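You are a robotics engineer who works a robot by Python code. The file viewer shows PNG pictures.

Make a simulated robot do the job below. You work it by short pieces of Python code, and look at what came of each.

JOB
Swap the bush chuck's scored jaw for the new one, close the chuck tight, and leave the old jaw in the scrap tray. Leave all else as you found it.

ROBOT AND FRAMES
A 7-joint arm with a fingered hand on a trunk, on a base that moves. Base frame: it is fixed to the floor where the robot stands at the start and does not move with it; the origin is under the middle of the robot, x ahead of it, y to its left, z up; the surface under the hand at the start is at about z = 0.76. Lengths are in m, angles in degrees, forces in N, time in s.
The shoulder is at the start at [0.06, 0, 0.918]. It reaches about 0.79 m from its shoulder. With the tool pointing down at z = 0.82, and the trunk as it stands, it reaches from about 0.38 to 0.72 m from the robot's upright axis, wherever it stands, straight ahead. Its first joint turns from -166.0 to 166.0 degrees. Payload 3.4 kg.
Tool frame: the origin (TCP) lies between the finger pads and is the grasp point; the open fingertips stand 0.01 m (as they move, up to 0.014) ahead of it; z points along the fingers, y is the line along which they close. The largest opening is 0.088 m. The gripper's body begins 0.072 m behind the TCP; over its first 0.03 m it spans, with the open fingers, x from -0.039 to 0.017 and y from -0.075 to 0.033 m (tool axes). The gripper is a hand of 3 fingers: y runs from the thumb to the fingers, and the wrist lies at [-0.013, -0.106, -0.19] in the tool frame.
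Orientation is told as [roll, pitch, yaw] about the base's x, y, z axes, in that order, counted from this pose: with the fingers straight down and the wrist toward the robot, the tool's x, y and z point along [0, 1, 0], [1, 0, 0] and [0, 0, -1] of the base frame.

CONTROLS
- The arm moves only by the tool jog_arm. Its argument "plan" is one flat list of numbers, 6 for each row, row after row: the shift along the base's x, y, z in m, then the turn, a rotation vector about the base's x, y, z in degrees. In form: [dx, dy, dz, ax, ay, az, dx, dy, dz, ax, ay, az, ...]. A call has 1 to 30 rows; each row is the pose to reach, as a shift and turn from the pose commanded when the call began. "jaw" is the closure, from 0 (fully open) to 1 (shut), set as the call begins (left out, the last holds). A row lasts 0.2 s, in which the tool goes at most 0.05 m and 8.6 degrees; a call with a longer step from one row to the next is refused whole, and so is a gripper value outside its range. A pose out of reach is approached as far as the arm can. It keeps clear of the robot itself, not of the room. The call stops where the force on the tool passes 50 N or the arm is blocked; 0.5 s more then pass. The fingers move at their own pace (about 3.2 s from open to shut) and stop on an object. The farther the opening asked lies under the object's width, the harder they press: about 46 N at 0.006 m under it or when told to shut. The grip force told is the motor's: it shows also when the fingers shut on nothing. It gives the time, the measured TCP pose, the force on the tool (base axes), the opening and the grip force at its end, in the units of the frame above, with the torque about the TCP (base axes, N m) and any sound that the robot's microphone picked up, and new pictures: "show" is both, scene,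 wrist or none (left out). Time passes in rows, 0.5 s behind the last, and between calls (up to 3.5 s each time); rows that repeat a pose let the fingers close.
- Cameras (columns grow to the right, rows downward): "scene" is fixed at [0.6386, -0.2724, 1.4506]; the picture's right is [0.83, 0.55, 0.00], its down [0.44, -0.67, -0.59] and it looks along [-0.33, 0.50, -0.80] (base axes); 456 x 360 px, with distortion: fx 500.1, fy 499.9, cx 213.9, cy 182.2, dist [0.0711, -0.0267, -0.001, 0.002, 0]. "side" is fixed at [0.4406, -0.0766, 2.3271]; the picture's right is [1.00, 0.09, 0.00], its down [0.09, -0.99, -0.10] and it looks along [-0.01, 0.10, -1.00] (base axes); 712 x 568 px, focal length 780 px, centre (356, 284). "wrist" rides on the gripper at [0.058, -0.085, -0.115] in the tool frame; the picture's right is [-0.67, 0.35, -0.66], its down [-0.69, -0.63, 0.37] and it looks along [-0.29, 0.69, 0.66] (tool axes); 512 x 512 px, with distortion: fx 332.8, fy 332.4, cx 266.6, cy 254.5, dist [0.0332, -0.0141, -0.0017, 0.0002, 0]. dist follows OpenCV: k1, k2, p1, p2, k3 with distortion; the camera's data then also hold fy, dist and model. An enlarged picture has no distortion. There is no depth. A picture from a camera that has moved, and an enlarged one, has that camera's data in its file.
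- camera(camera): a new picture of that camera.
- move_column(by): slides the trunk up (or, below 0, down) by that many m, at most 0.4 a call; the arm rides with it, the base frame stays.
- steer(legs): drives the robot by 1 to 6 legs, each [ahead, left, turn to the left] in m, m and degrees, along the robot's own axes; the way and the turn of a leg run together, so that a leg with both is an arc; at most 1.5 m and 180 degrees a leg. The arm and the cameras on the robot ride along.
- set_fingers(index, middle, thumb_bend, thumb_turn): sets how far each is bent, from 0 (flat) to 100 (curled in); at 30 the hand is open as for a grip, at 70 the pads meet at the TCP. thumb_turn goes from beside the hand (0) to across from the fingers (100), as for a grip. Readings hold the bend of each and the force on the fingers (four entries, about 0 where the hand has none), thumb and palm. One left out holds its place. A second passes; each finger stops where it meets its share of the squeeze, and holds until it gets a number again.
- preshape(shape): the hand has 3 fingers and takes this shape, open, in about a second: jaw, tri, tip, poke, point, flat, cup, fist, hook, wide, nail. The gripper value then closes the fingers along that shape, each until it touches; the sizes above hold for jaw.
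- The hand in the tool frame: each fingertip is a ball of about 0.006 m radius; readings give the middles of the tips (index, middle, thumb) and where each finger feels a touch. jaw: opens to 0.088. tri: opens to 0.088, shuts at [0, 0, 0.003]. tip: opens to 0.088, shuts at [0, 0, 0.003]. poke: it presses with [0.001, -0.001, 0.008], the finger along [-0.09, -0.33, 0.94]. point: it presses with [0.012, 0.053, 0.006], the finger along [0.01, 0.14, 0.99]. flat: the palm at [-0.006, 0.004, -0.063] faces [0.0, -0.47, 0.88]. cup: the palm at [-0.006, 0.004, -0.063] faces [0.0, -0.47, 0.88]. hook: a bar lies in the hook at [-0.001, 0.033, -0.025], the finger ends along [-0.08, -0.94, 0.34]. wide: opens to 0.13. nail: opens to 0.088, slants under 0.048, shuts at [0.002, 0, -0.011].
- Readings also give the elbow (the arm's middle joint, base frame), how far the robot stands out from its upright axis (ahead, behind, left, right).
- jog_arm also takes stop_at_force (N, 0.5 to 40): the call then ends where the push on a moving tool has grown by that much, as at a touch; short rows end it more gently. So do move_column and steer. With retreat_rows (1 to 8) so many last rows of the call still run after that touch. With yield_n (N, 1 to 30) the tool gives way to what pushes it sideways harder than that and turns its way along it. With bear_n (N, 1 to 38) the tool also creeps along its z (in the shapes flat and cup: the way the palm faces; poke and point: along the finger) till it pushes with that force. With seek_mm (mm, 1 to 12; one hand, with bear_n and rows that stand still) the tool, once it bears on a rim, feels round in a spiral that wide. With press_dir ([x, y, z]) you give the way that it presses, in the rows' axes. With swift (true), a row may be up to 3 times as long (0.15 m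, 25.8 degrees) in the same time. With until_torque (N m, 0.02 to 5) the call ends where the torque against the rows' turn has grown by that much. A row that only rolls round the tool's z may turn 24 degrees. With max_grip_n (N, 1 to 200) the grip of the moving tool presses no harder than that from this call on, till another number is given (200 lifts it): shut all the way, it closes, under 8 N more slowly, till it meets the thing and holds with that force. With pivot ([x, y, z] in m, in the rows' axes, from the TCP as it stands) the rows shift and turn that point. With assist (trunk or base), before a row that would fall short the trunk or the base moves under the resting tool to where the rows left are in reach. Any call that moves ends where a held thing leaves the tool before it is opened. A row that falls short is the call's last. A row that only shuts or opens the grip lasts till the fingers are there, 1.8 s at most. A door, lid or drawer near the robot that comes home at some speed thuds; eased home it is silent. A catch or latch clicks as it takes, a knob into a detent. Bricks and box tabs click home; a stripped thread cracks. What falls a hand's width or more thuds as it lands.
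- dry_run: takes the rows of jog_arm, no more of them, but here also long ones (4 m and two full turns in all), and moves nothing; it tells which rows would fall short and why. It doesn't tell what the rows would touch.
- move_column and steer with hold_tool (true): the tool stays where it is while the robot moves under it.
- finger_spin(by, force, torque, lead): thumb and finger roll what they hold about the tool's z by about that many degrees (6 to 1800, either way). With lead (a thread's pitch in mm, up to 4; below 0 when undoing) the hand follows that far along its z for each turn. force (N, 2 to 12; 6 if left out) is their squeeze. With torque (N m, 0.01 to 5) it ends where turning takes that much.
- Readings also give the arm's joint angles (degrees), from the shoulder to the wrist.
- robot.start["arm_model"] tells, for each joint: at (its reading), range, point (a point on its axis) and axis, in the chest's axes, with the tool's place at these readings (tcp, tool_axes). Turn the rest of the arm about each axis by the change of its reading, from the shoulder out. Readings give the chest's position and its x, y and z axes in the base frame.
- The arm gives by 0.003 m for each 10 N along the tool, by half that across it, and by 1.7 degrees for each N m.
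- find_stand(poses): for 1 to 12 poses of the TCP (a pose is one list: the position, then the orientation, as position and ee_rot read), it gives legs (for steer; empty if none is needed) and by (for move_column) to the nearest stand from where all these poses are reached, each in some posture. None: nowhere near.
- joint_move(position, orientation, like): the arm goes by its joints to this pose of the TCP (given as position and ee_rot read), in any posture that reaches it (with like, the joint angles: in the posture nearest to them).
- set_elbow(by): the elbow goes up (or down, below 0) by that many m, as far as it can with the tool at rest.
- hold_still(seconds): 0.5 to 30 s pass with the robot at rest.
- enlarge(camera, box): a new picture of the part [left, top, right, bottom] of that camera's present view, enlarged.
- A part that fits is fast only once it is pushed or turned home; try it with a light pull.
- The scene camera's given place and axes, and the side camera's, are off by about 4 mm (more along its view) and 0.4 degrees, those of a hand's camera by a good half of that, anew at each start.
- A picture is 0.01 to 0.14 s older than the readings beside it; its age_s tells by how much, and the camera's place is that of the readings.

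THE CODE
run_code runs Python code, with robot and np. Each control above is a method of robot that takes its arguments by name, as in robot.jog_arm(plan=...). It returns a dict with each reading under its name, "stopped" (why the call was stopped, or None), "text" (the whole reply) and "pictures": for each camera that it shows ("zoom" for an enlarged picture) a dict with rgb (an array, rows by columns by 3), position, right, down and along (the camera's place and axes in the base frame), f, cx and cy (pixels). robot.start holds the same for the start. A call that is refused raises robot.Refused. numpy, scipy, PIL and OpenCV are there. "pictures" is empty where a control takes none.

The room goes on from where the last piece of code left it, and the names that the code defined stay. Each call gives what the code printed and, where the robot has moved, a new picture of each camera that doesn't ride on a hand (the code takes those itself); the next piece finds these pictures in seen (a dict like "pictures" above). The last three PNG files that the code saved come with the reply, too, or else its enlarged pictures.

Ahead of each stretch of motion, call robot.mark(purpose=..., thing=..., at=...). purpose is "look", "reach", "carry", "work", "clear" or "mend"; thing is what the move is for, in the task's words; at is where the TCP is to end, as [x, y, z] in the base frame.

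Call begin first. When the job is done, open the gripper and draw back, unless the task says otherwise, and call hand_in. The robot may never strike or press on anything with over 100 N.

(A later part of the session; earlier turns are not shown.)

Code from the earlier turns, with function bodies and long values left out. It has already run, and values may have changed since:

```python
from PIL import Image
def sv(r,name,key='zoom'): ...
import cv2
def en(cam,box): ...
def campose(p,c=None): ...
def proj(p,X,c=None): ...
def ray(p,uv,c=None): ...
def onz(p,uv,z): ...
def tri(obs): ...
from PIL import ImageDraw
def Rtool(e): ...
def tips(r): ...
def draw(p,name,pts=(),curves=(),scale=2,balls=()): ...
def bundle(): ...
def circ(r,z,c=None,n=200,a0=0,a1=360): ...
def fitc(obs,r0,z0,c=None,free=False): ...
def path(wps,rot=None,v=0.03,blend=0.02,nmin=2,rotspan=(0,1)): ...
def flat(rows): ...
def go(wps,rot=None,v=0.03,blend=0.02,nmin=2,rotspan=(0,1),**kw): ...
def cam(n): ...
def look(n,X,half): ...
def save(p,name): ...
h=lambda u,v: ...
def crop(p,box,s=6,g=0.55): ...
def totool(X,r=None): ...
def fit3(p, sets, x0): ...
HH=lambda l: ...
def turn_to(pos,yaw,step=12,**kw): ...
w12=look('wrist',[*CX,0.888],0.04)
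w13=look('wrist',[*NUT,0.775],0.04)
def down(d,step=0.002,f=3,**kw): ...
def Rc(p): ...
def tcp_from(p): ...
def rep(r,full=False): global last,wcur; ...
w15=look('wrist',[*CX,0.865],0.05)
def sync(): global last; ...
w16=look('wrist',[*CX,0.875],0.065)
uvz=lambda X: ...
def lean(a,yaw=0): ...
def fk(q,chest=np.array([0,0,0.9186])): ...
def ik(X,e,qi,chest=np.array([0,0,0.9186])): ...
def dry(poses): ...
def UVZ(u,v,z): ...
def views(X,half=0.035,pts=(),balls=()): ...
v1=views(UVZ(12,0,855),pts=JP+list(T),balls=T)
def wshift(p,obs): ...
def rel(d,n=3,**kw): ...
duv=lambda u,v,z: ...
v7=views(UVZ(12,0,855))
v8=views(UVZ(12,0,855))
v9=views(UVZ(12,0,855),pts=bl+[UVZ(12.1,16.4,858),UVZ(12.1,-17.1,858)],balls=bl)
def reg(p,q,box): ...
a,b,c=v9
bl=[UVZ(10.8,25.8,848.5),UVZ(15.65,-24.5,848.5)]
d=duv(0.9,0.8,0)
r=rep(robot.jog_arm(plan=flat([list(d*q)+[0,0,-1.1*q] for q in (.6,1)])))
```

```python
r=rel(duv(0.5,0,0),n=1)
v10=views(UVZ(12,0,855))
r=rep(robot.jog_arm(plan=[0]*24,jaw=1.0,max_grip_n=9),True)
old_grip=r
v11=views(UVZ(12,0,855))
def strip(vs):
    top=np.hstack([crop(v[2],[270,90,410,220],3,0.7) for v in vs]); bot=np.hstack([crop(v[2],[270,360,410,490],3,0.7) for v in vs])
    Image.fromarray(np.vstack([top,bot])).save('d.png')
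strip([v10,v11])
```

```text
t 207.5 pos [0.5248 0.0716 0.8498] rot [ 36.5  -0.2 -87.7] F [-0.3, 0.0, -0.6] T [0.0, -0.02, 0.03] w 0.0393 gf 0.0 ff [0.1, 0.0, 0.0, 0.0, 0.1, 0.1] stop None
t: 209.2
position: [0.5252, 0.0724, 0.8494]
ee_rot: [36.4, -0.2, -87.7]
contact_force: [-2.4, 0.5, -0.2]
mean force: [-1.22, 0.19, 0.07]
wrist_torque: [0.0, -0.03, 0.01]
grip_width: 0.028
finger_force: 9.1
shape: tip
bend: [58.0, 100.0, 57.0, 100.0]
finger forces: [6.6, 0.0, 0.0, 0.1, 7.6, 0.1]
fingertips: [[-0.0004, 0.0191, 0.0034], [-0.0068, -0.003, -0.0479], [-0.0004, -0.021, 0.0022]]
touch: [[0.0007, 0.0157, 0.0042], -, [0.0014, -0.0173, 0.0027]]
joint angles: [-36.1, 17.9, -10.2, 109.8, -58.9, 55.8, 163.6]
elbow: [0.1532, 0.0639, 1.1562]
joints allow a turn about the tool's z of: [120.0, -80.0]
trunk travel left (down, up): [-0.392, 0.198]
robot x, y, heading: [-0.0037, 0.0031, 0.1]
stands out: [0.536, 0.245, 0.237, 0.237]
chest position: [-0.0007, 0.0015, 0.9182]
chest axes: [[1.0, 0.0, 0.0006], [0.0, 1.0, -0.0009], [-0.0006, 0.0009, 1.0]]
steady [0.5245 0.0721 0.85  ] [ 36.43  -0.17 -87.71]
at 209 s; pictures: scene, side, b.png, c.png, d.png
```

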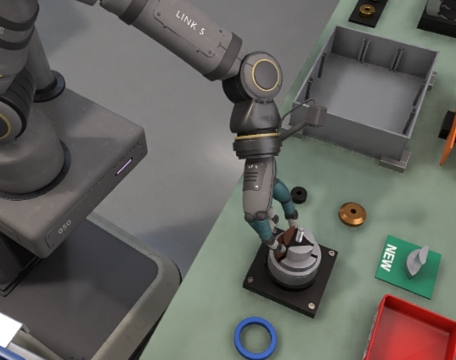

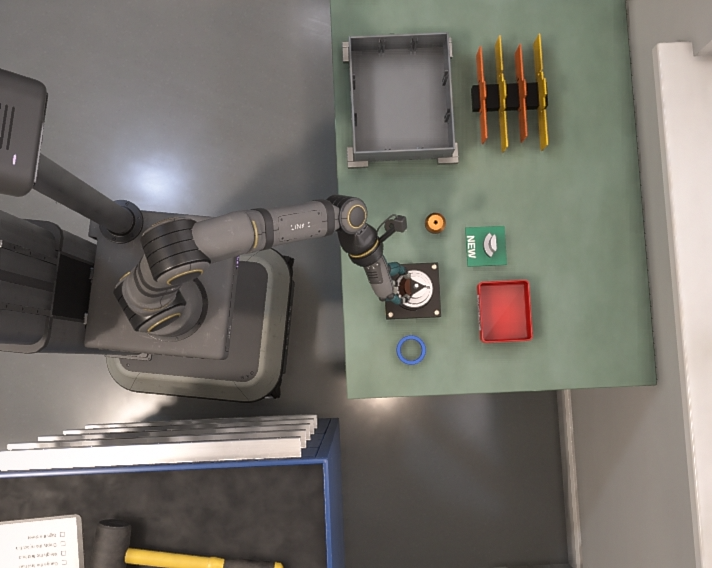

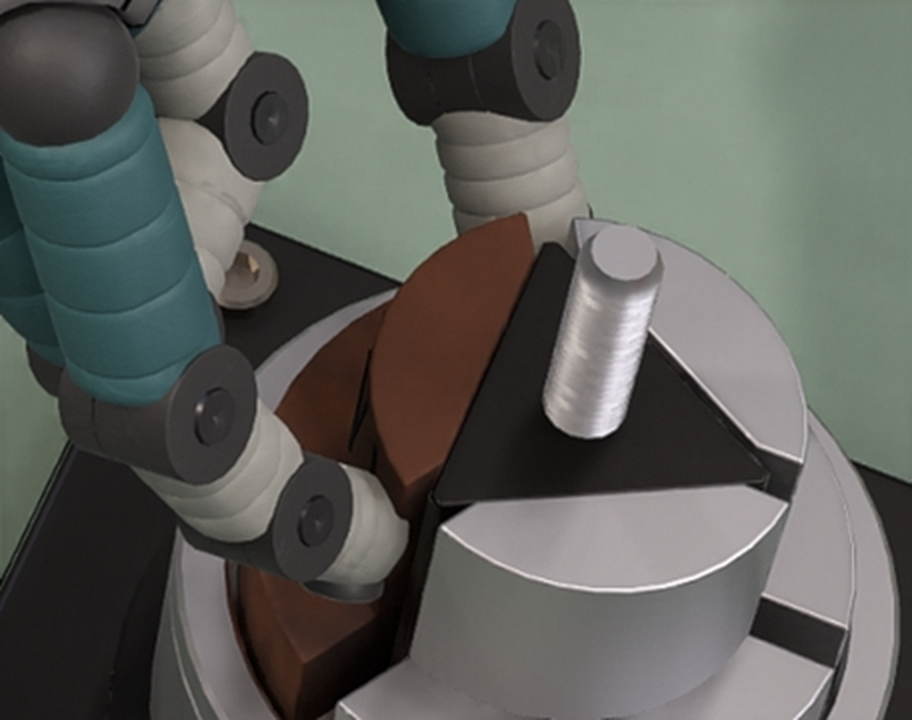

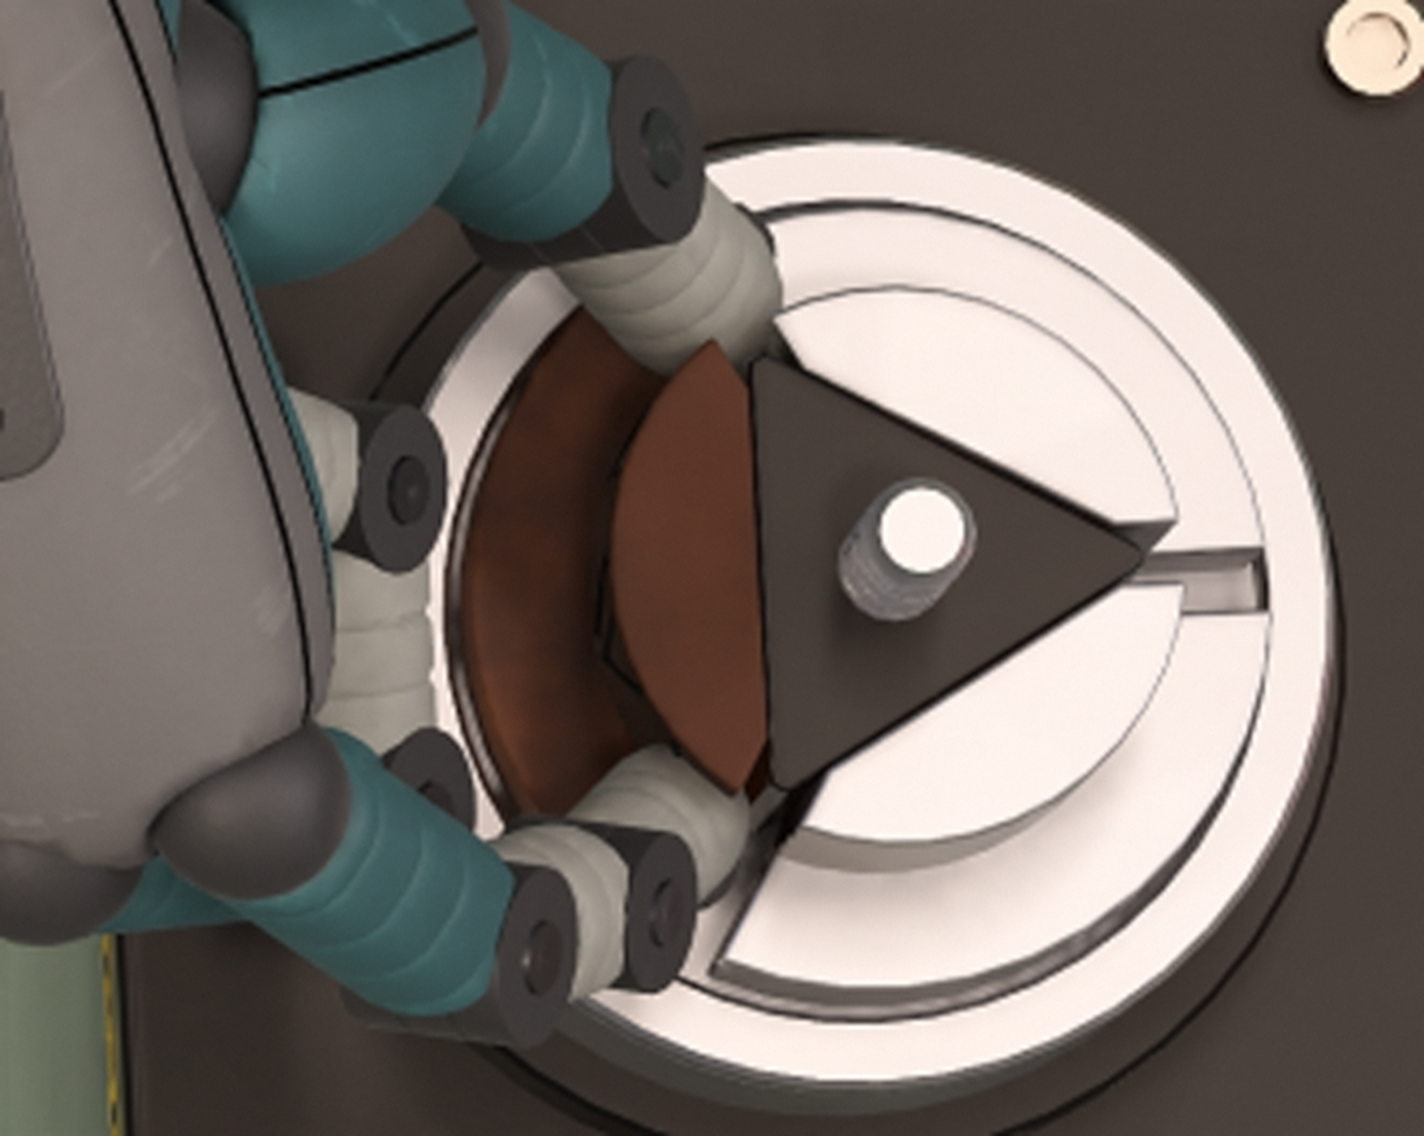

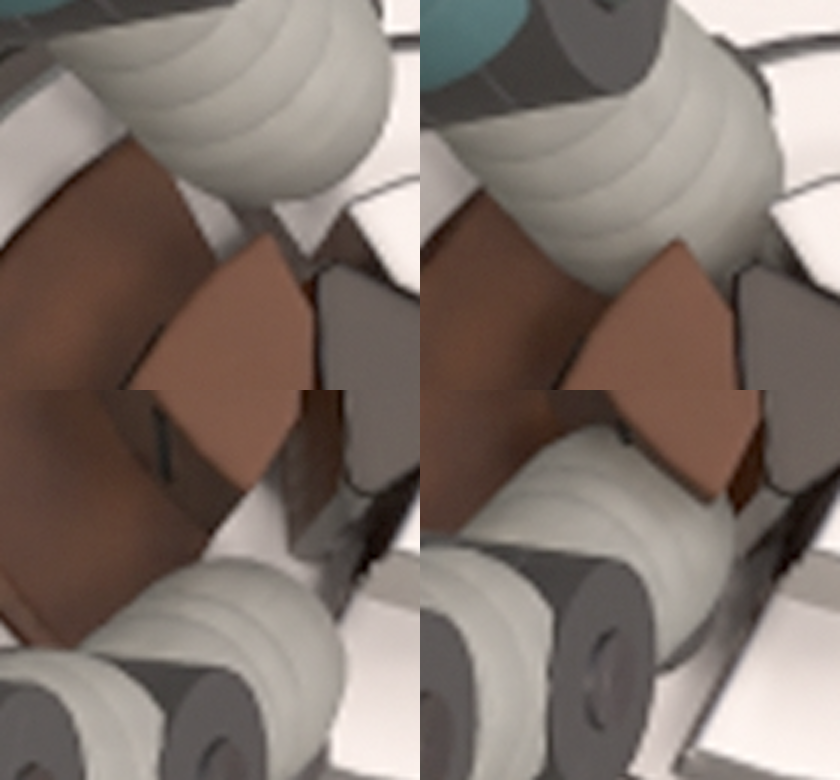

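```python
d=duv(-3.2,-1.45,0)
r=rep(robot.jog_arm(plan=flat([list(d*q)+[0,0,6.5*q] for q in (0,0,.3,.7,1)]),jaw=0.56))
def views(X,half=0.035,pts=(),balls=(),R=0.0065):
    out=[]
    for n,k,f in (('wrist',1.2,'a.png'),('scene',1,'b.png'),('side',1.2,'c.png')):
        p=look(n,X,half*k); out.append(p)
        im=Image.fromarray(p['rgb']); im=im.resize((im.width*2,im.height*2),Image.LANCZOS); dr=ImageDraw.Draw(im)
        if n!='wrist':
            for Y in pts:
                u,v=(proj(p,Y)+.5)*2-.5; dr.line([u-5,v,u+5,v],fill=(255,0,0)); dr.line([u,v-5,u,v+5],fill=(255,0,0))
            for Y in balls:
                u,v=(proj(p,Y)+.5)*2-.5; rr=R*p['f']*2/((Y-p['position'])@p['along']); dr.ellipse([u-rr,v-rr,u+rr,v+rr],outline=(255,255,0))
        im.save(f)
    return out
bl=[UVZ(11.7,25.5,849),UVZ(11.7,-25.5,849)]
v12=views(UVZ(12,0,855),pts=bl+[UVZ(12.1,16.9,858),UVZ(12.0,-16.5,858)],balls=bl)
print(r['fingertips'])
```

```text
t 211.5 pos [0.5276 0.0719 0.8495] rot [ 36.5  -0.1 -81.4] F [-0.2, 0.0, -0.2] T [0.03, -0.02, -0.02] w 0.0379 gf 0.0 ff [0.0, 0.0, 0.0, 0.1, 0.0, 0.1] stop None
[[-0.0016, 0.0251, 0.0022], [-0.0073, -0.004, -0.0401], [-0.0003, -0.0256, 0.0016]]
at 212 s; pictures: scene, side, a.png, b.png, c.png
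```

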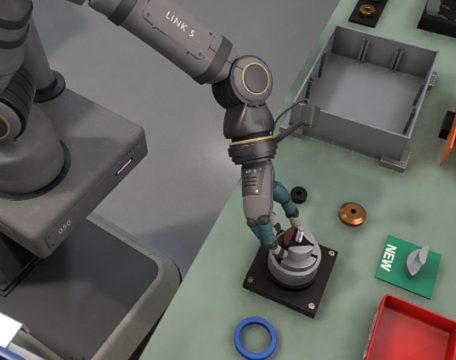

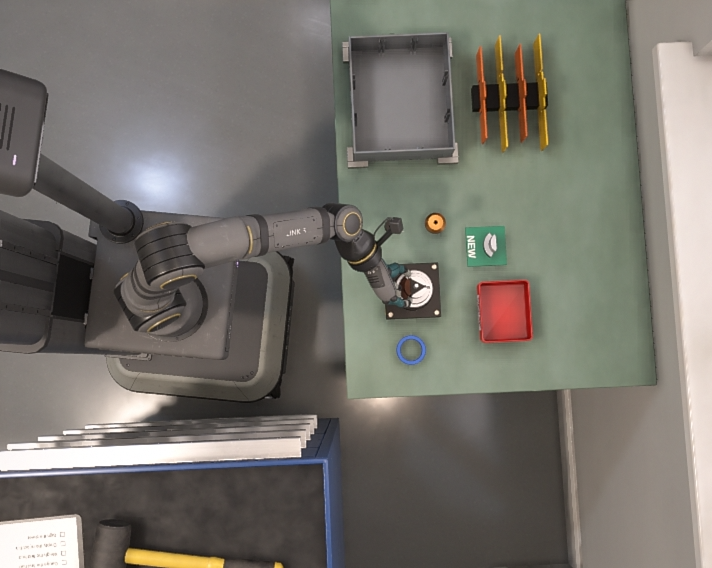

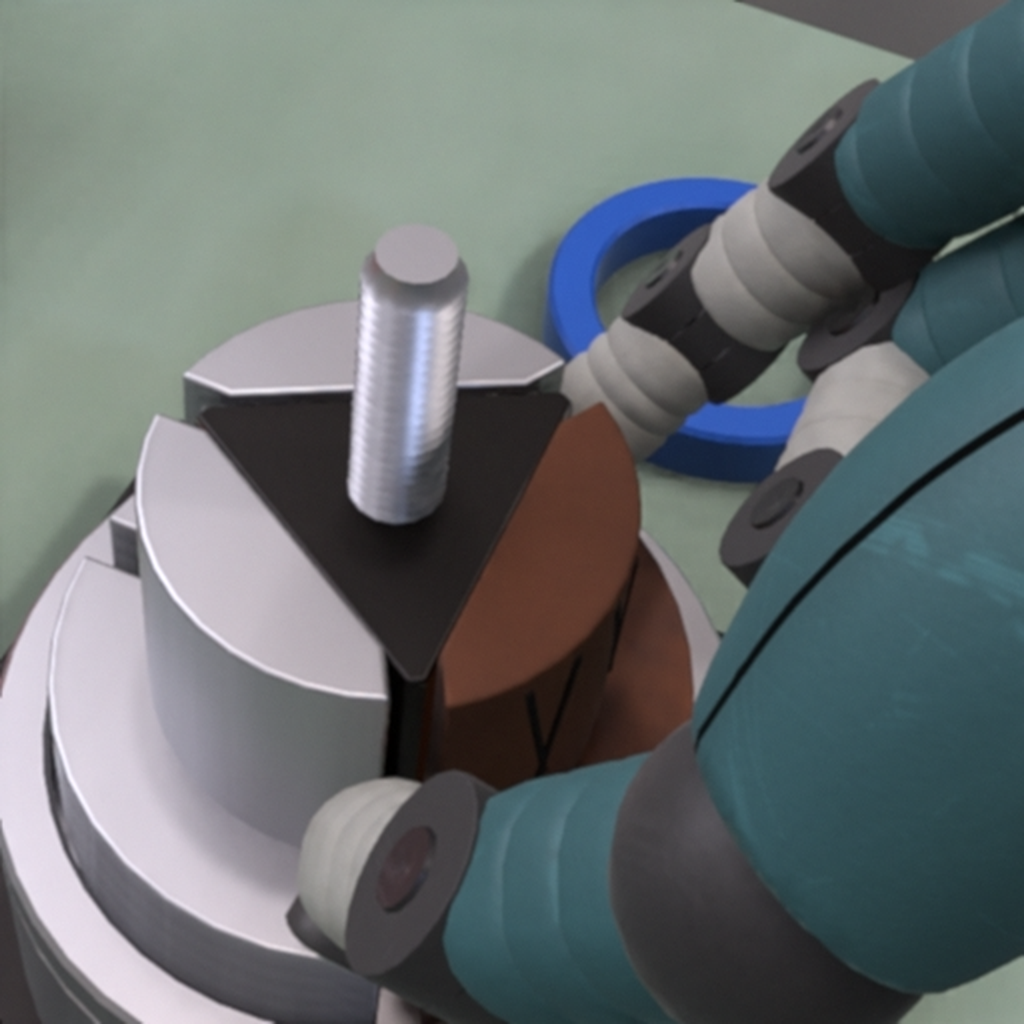

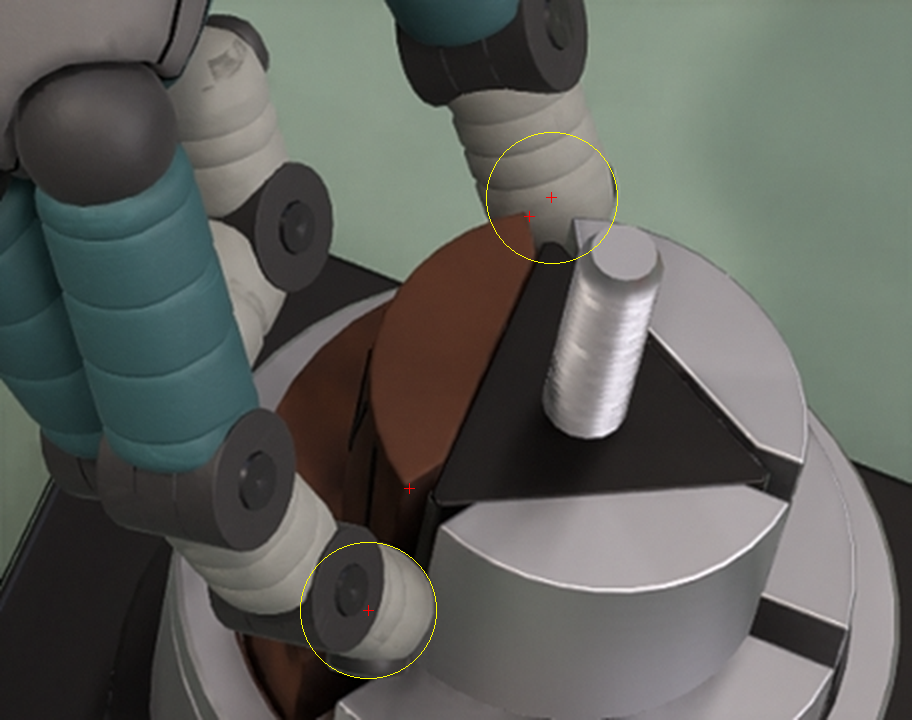

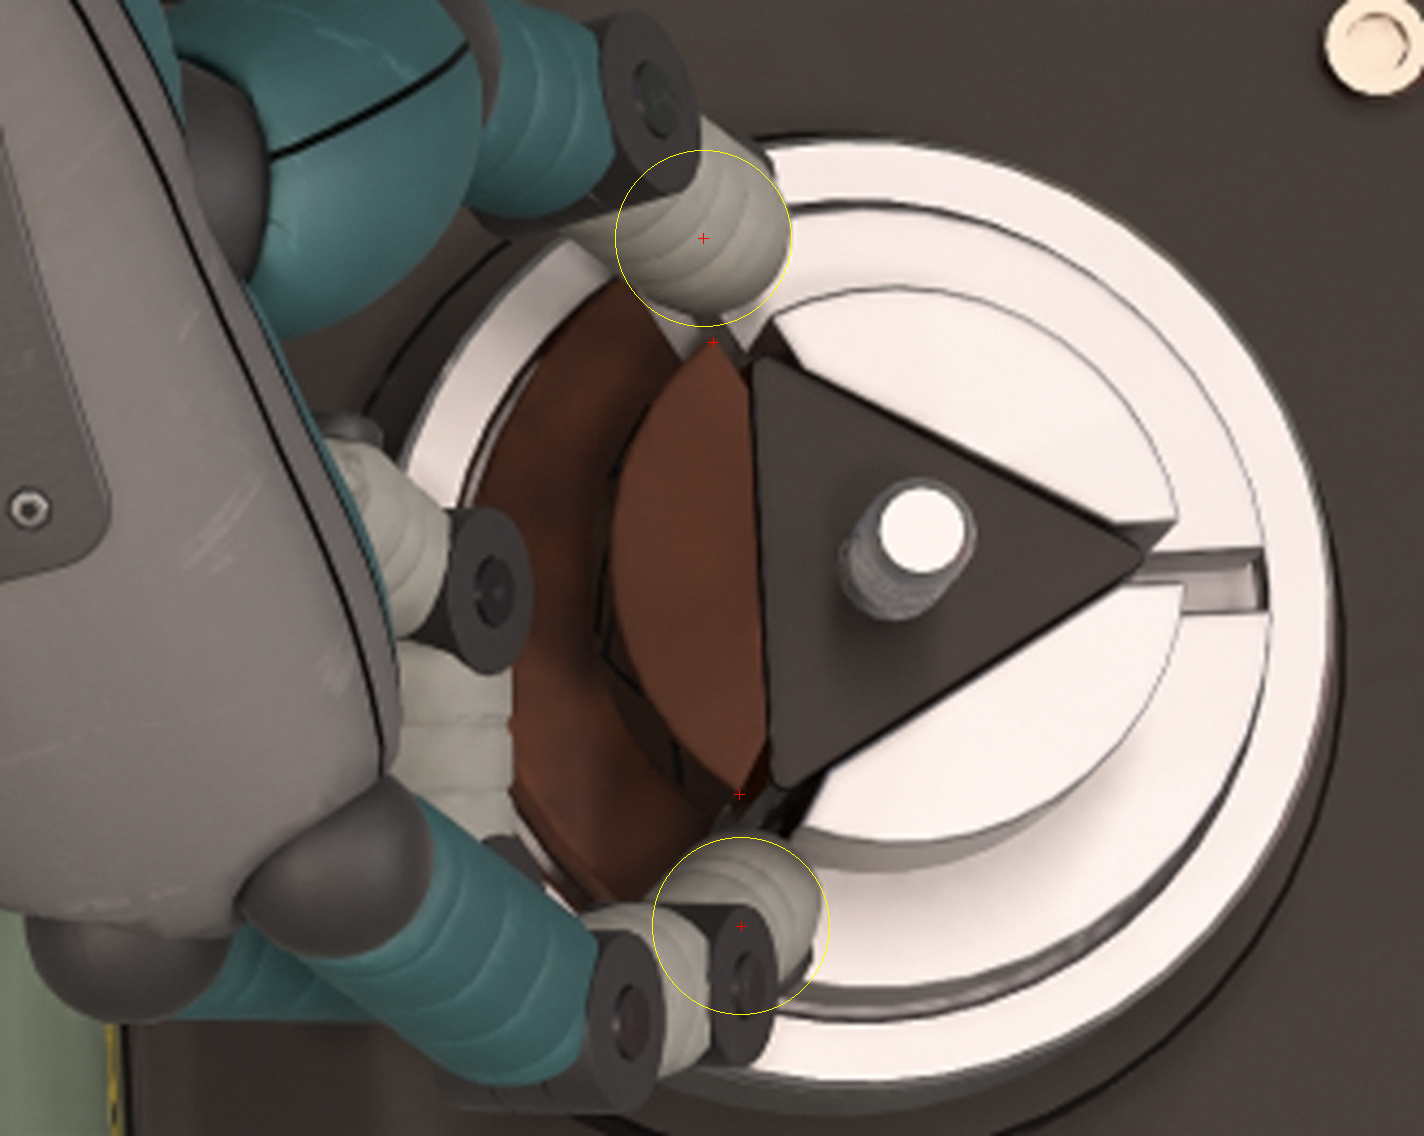

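```python
r=rel(duv(-0.15,-1.1,0),n=1)
v12=views(UVZ(12,0,855))
r=rep(robot.jog_arm(plan=[0]*24,jaw=1.0,max_grip_n=8),True)
old_grip=r
v13=views(UVZ(12,0,855))
strip([v12,v13])
```

```text
t 212.1 pos [0.5286 0.0704 0.8493] rot [ 36.4  -0.1 -81.4] F [0.0, -0.4, 0.3] T [-0.01, -0.02, -0.02] w 0.0379 gf 0.0 ff [0.1, 0.1, 0.0, 0.0, 0.0, 0.1] stop None
t: 213.7
position: [0.5284, 0.0699, 0.8491]
ee_rot: [36.5, -0.2, -81.4]
contact_force: [-3.5, -0.9, 0.5]
mean force: [-1.88, 0.24, 0.12]
wrist_torque: [-0.01, 0.02, 0.01]
grip_width: 0.0285
finger_force: 7.7
shape: tip
bend: [59.0, 99.0, 56.0, 100.0]
finger forces: [6.1, 0.0, 0.1, 0.1, 6.6, 0.1]
fingertips: [[-0.0001, 0.0181, 0.003], [-0.0071, -0.003, -0.048], [-0.0012, -0.0202, 0.002]]
touch: [[0.0009, 0.0146, 0.0026], -, [0.0008, -0.0176, 0.0035]]
joint angles: [-34.9, 15.4, -10.8, 113.2, -62.6, 49.7, 161.1]
elbow: [0.1467, 0.053, 1.1612]
joints allow a turn about the tool's z of: [130.0, -50.0]
trunk travel left (down, up): [-0.392, 0.198]
robot x, y, heading: [-0.0037, 0.0031, 0.1]
stands out: [0.541, 0.245, 0.237, 0.237]
chest position: [-0.0008, 0.0014, 0.9182]
chest axes: [[1.0, 0.0, 0.0007], [0.0, 1.0, -0.0008], [-0.0007, 0.0008, 1.0]]
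steady [0.5284 0.0701 0.8491] [ 36.42  -0.14 -81.36]
at 214 s; pictures: scene, side, b.png, c.png, d.png
```

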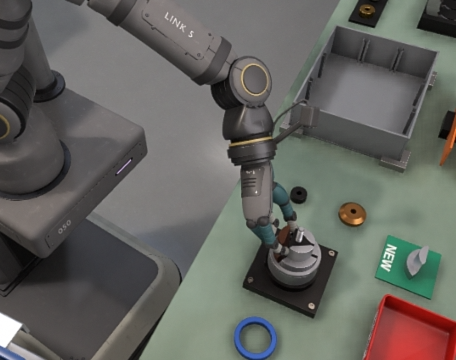

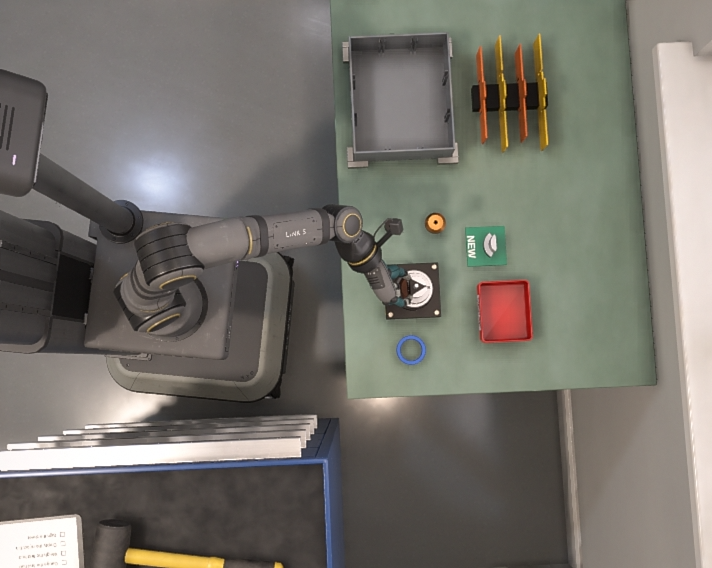

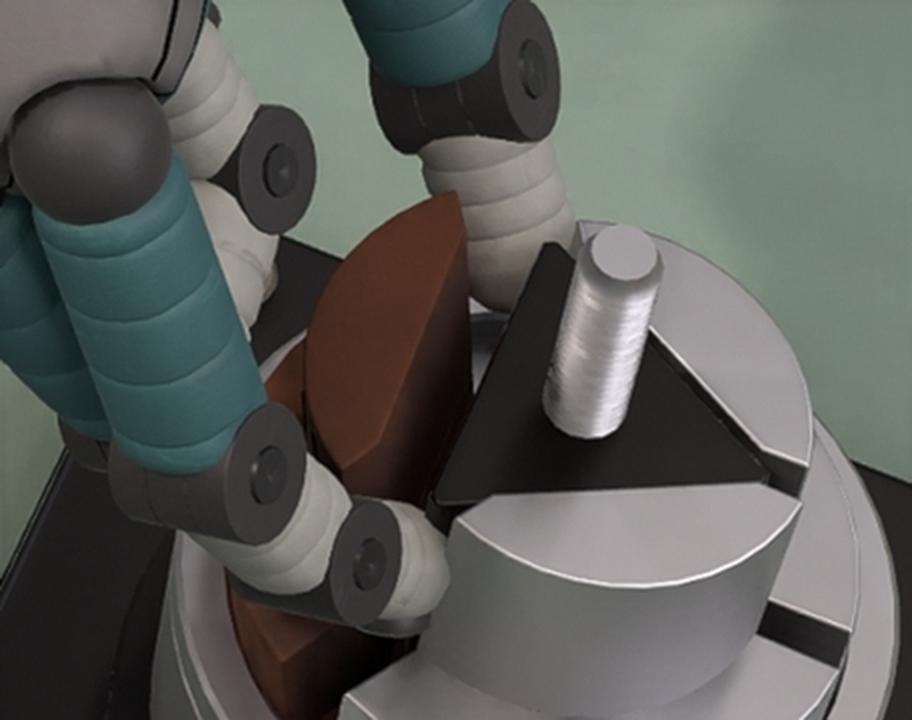

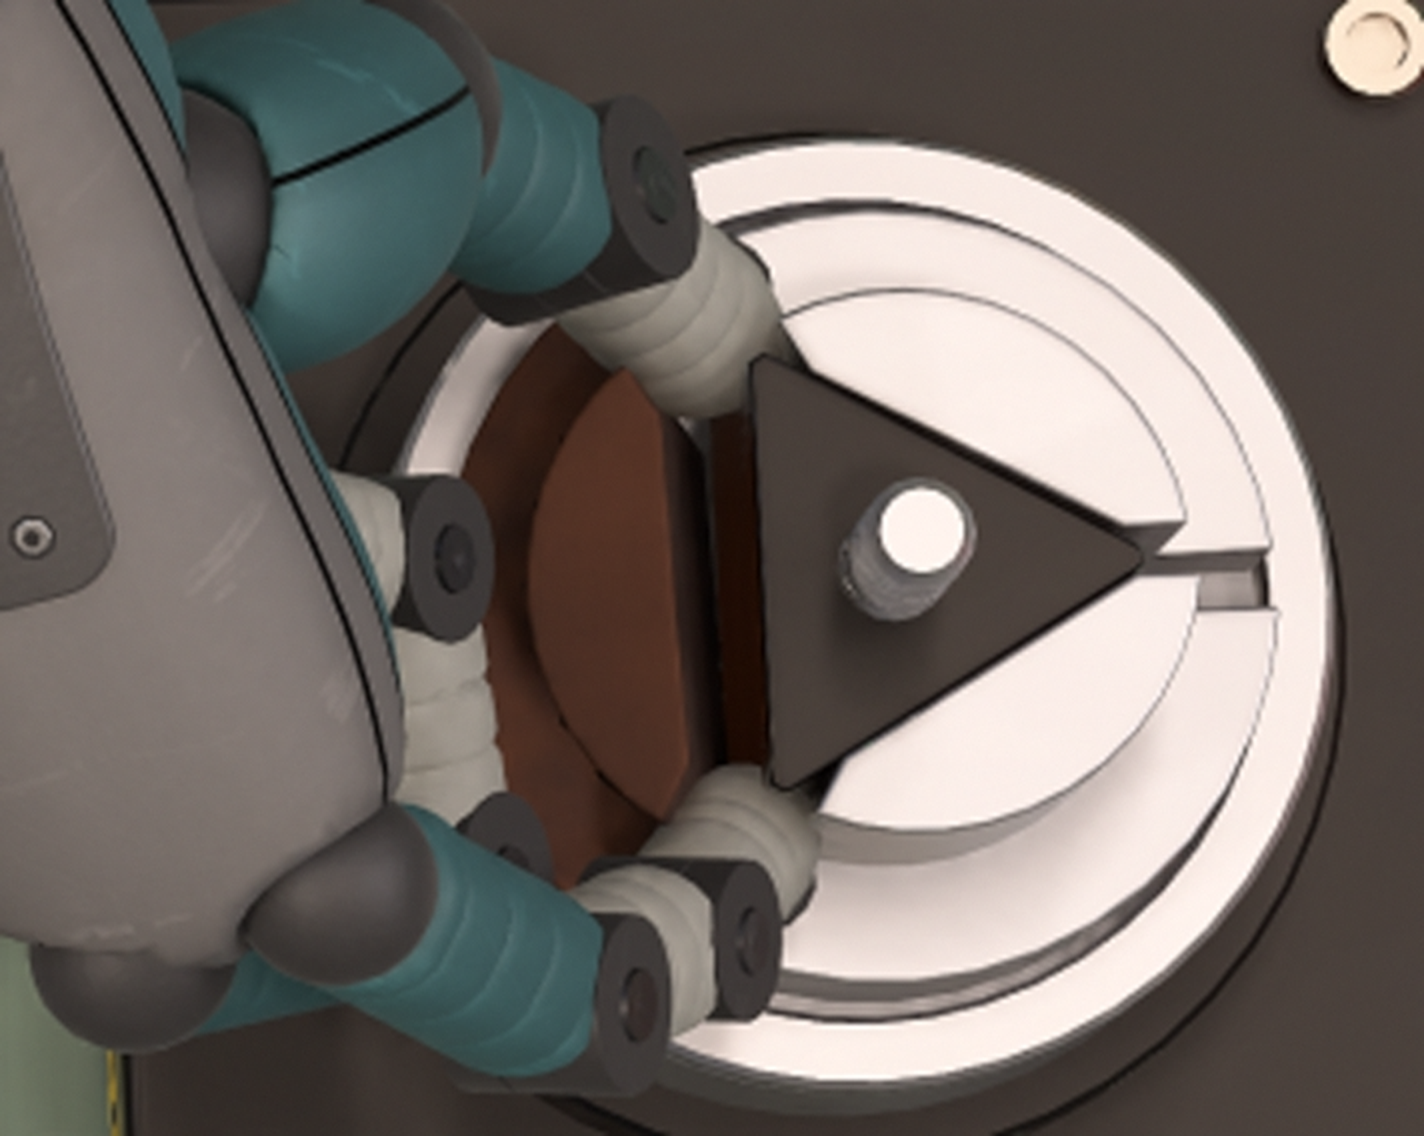

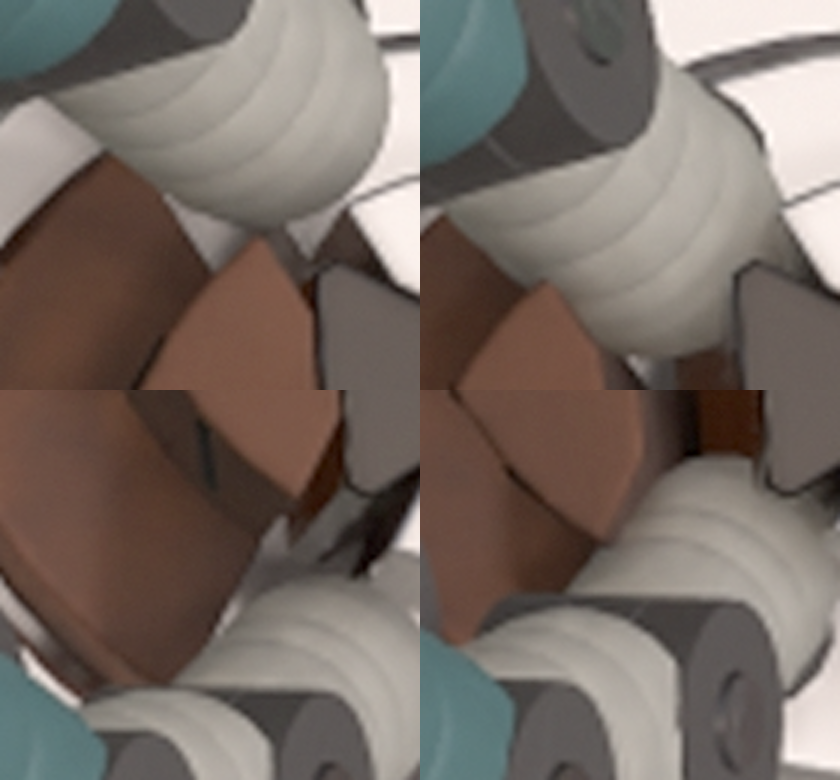

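```python
robot.mark(purpose='work',thing="tip the scored jaw outward",at=[0.5245,0.0702,0.851])
a,b,c=v13
for n,s_,d_ in (('top+',(455,191),(626,369)),('top-',(343,470),(661,819)),('in-',(377,449),(688,772)),('in+',(463,237),(661,417))):
    X,e=tri([(b,h(*s_)),(c,h(*d_))]); print(n,uvz(X),e)
d=duv(3.0,0.7,2.0)
r=rep(robot.jog_arm(plan=flat([list(d*q)+[0,0,0] for q in (0,.2,.4,.6,.8,1)]),max_grip_n=2.5),True)
v14=views(UVZ(12,0,855))
```

```text
top+ [ 19.1  14.8 860.8] [np.float64(0.3), np.float64(0.3)]
top- [ 18.1 -18.2 859.5] [np.float64(0.2), np.float64(0.2)]
in- [ 16.  -14.9 859.8] [np.float64(0.2), np.float64(0.2)]
in+ [ 16.7  11.3 859.1] [np.float64(0.4), np.float64(0.4)]
t: 215.5
position: [0.5264, 0.07, 0.8515]
ee_rot: [36.5, -0.2, -81.4]
contact_force: [-0.3, 0.1, -0.1]
wrist_torque: [0.01, 0.03, 0.01]
grip_width: 0.0278
finger_force: 2.2
shape: tip
bend: [58.0, 97.0, 56.0, 100.0]
finger forces: [1.7, 0.0, 0.0, 0.1, 1.4, 0.0]
fingertips: [[0.0003, 0.0192, 0.0027], [-0.0072, -0.0023, -0.0439], [-0.0002, -0.0202, 0.002]]
touch: [[0.0002, 0.0154, 0.0031], -, [0.0009, -0.0161, 0.0023]]
joint angles: [-35.1, 14.7, -10.7, 113.7, -62.6, 50.0, 161.1]
elbow: [0.1452, 0.0537, 1.1587]
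joints allow a turn about the tool's z of: [130.0, -60.0]
trunk travel left (down, up): [-0.392, 0.198]
robot x, y, heading: [-0.0037, 0.0031, 0.1]
stands out: [0.539, 0.245, 0.237, 0.237]
chest position: [-0.0004, 0.0014, 0.9182]
chest axes: [[1.0, 0.0, 0.0003], [0.0, 1.0, -0.0008], [-0.0003, 0.0008, 1.0]]
steady [0.5257 0.0699 0.8515] [ 36.42  -0.12 -81.35]
at 216 s; pictures: scene, side, a.png, b.png, c.png
```

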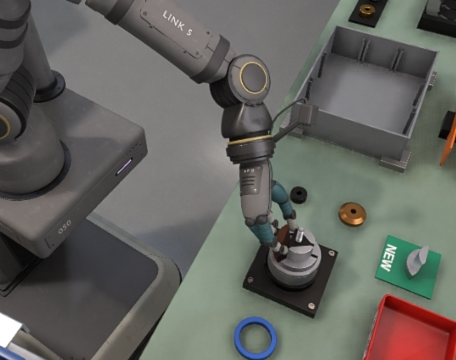

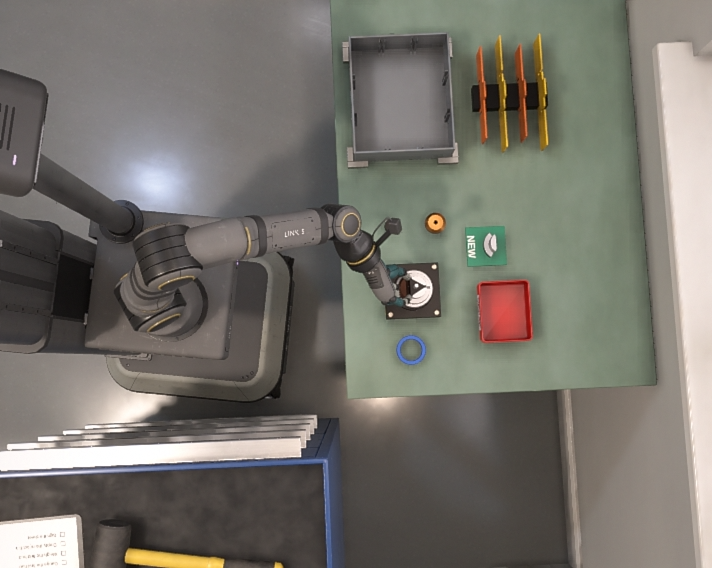

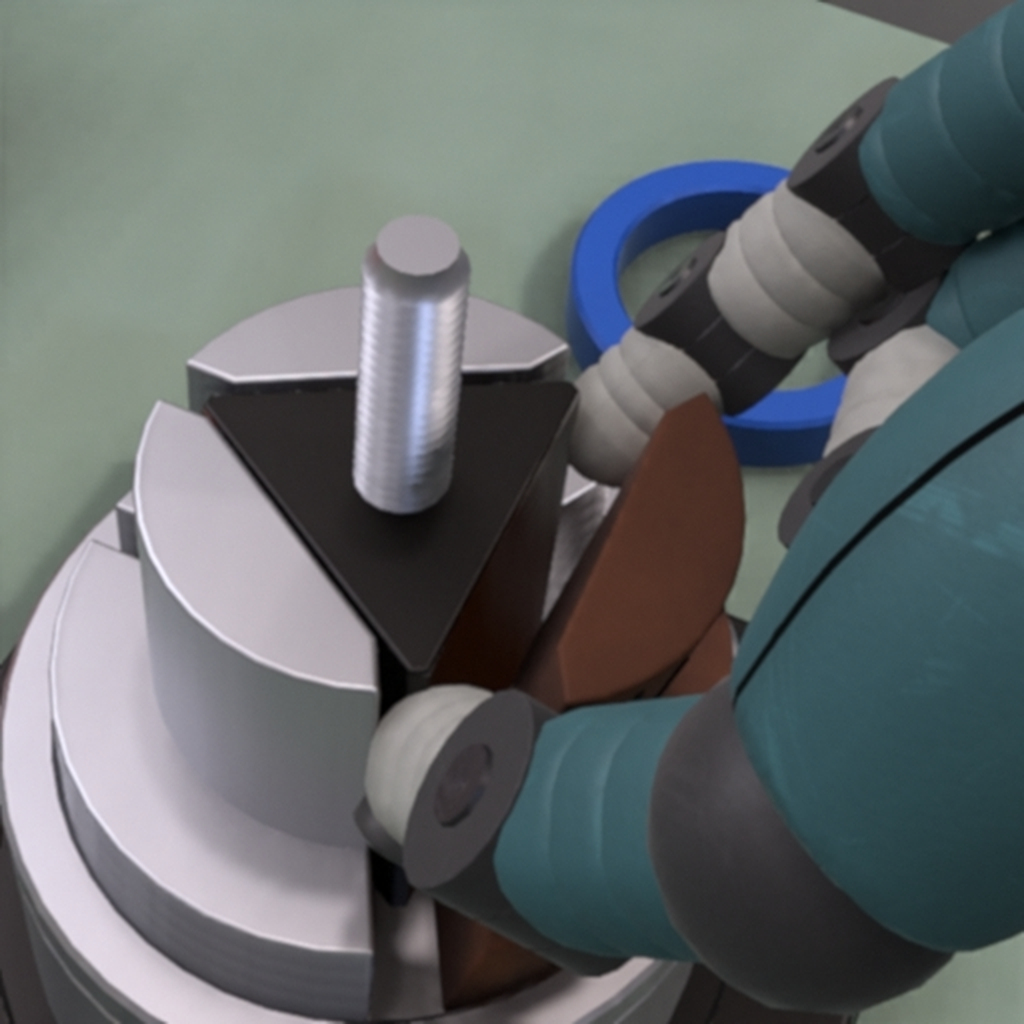

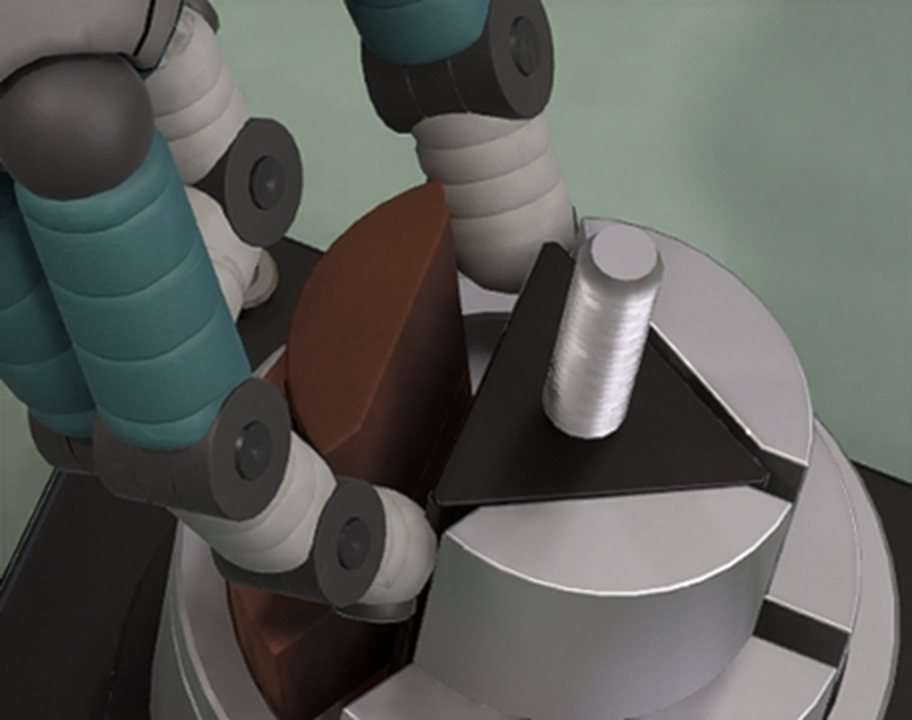

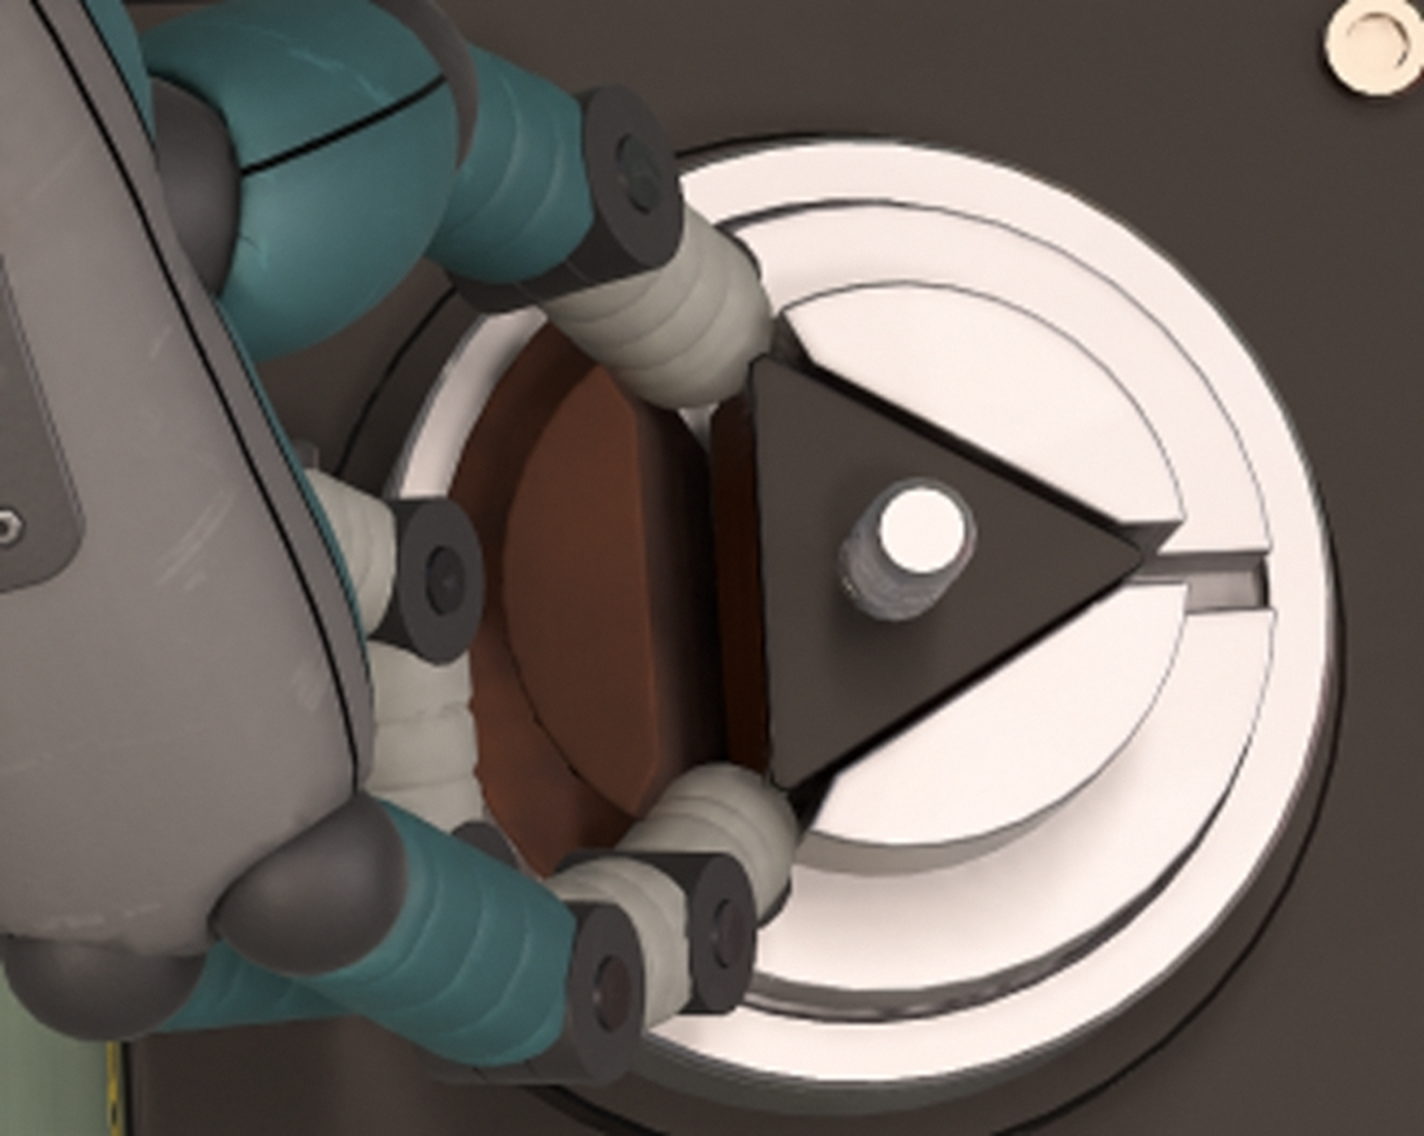

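```python
def joints(v,pts,e,tipmid):
    a,b,c=v; Rt=Rtool(e); D={n:tri([(b,h(*s_)),(c,h(*d_))]) for n,s_,d_ in pts}
    o=(D['thumb'][0]+D['index'][0])/2-Rt@np.array(tipmid)
    for n in D: print(n,((D[n][0]-o)@Rt*1000).round(1),uvz(D[n][0]),[float(x) for x in D[n][1]])
joints(v1,[('thumb',(502,121),(627,222)),('index',(298,585),(673,993)),('dip',(277,560),(673,1056)),('pip',(185,438),(555,1075)),('mcp',(28,78),(246,918))],[36.4,0,-81.8],[0,0,.003])
print()
joints(v14,[('thumb',(512,226),(684,322)),('index',(374,548),(716,846)),('dip',(354,543),(726,927)),('pip',(252,450),(610,985)),('mcp',(76,127),(310,872)),('tip_',(525,45),(636,175)),('jin-',(359,426),(656,765)),('jin+',(447,222),(636,412)),('jtop+',(441,180),(602,364))],[36.4,0,-81.4],[0,-.0005,.003])
```

```text
thumb [ -0.1 -28.4   2.9] [ 18.1  26.  858.2] [0.2, 0.2]
index [ 0.1 28.4  3.1] [ 17.7 -30.9 858.2] [0.1, 0.1]
dip [ 6.8 33.9 -8.1] [ 19.  -36.3 871.2] [0.2, 0.2]
pip [  9.9  36.1 -29.1] [ 28.9 -38.6 889.9] [0.3, 0.3]
mcp [ 10.1  25.8 -67.2] [ 51.5 -28.3 920.7] [0.2, 0.2]

thumb [  0.4 -19.9   2.4] [ 13.8  19.1 851.7] [0.1, 0.1]
index [-0.4 18.9  3.6] [ 13.4 -19.6 850.2] [0.1, 0.1]
dip [ 6.1 25.8 -6.4] [ 14.  -26.5 862.1] [0.3, 0.3]
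pip [  8.8  30.8 -27. ] [ 24.1 -31.7 880.4] [0.4, 0.4]
mcp [  8.5  23.7 -64.9] [ 46.8 -24.7 910.6] [0.4, 0.4]
tip_ [  7.3 -29.1 -14. ] [ 18.   28.2 868.9] [0.2, 0.2]
jin- [ 2.5 13.5 -8.5] [ 18.3 -14.3 861.7] [0.1, 0.1]
jin+ [  1.5 -12.5  -7.2] [ 18.6  11.7 860. ] [0.4, 0.4]
jtop+ [  0.3 -16.1  -9.3] [ 20.8  15.3 861. ] [0.3, 0.3]
at 216 s; pictures: none, as the robot has not moved
```

```python
I0=np.array([13.4,-19.6,850.2])
track=[(13.6,-19.4,852),(13.8,-19,855),(14,-18.2,857.8),(14,-17,859.8),(13.6,-14.5,860.7),(13.2,-12,861),(13,-10,861)]
r=rep(robot.jog_arm(plan=flat([list(duv(*(np.array(t)-I0)))+[0,0,0] for t in track]),jaw=0.7,stop_at_force=8),True)
bl=[UVZ(13,-10,861)]
v15=views(UVZ(12,0,855),balls=bl,R=0.006)
```

```text
t: 217.2
position: [0.5244, 0.0762, 0.8638]
ee_rot: [36.4, -0.2, -81.5]
contact_force: [-1.0, -1.4, 0.6]
wrist_torque: [-0.01, 0.01, -0.04]
grip_width: 0.0273
finger_force: 0.1
shape: tip
bend: [55.0, 94.0, 58.0, 100.0]
finger forces: [3.7, 0.0, 0.0, 0.1, 0.1, 0.1]
fingertips: [[-0.0014, 0.0218, 0.0035], [-0.0066, -0.0049, -0.0416], [-0.0004, -0.0185, 0.0025]]
touch: [[0.0, 0.0214, 0.0084], -, -]
joint angles: [-35.7, 14.0, -9.9, 112.4, -61.0, 52.2, 159.4]
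elbow: [0.14, 0.0484, 1.1658]
joints allow a turn about the tool's z of: [130.0, -70.0]
trunk travel left (down, up): [-0.391, 0.199]
robot x, y, heading: [-0.0037, 0.0031, 0.1]
stands out: [0.538, 0.245, 0.237, 0.237]
chest position: [-0.0006, 0.0012, 0.9182]
chest axes: [[1.0, -0.0001, 0.0006], [0.0001, 1.0, -0.0006], [-0.0006, 0.0006, 1.0]]
stopped in row 7: the held thing left the tool; the commanded pose is now the measured one
steady [0.5243 0.0776 0.8627] [ 36.38  -0.16 -81.46]
at 217 s; pictures: scene, side, a.png, b.png, c.png
```

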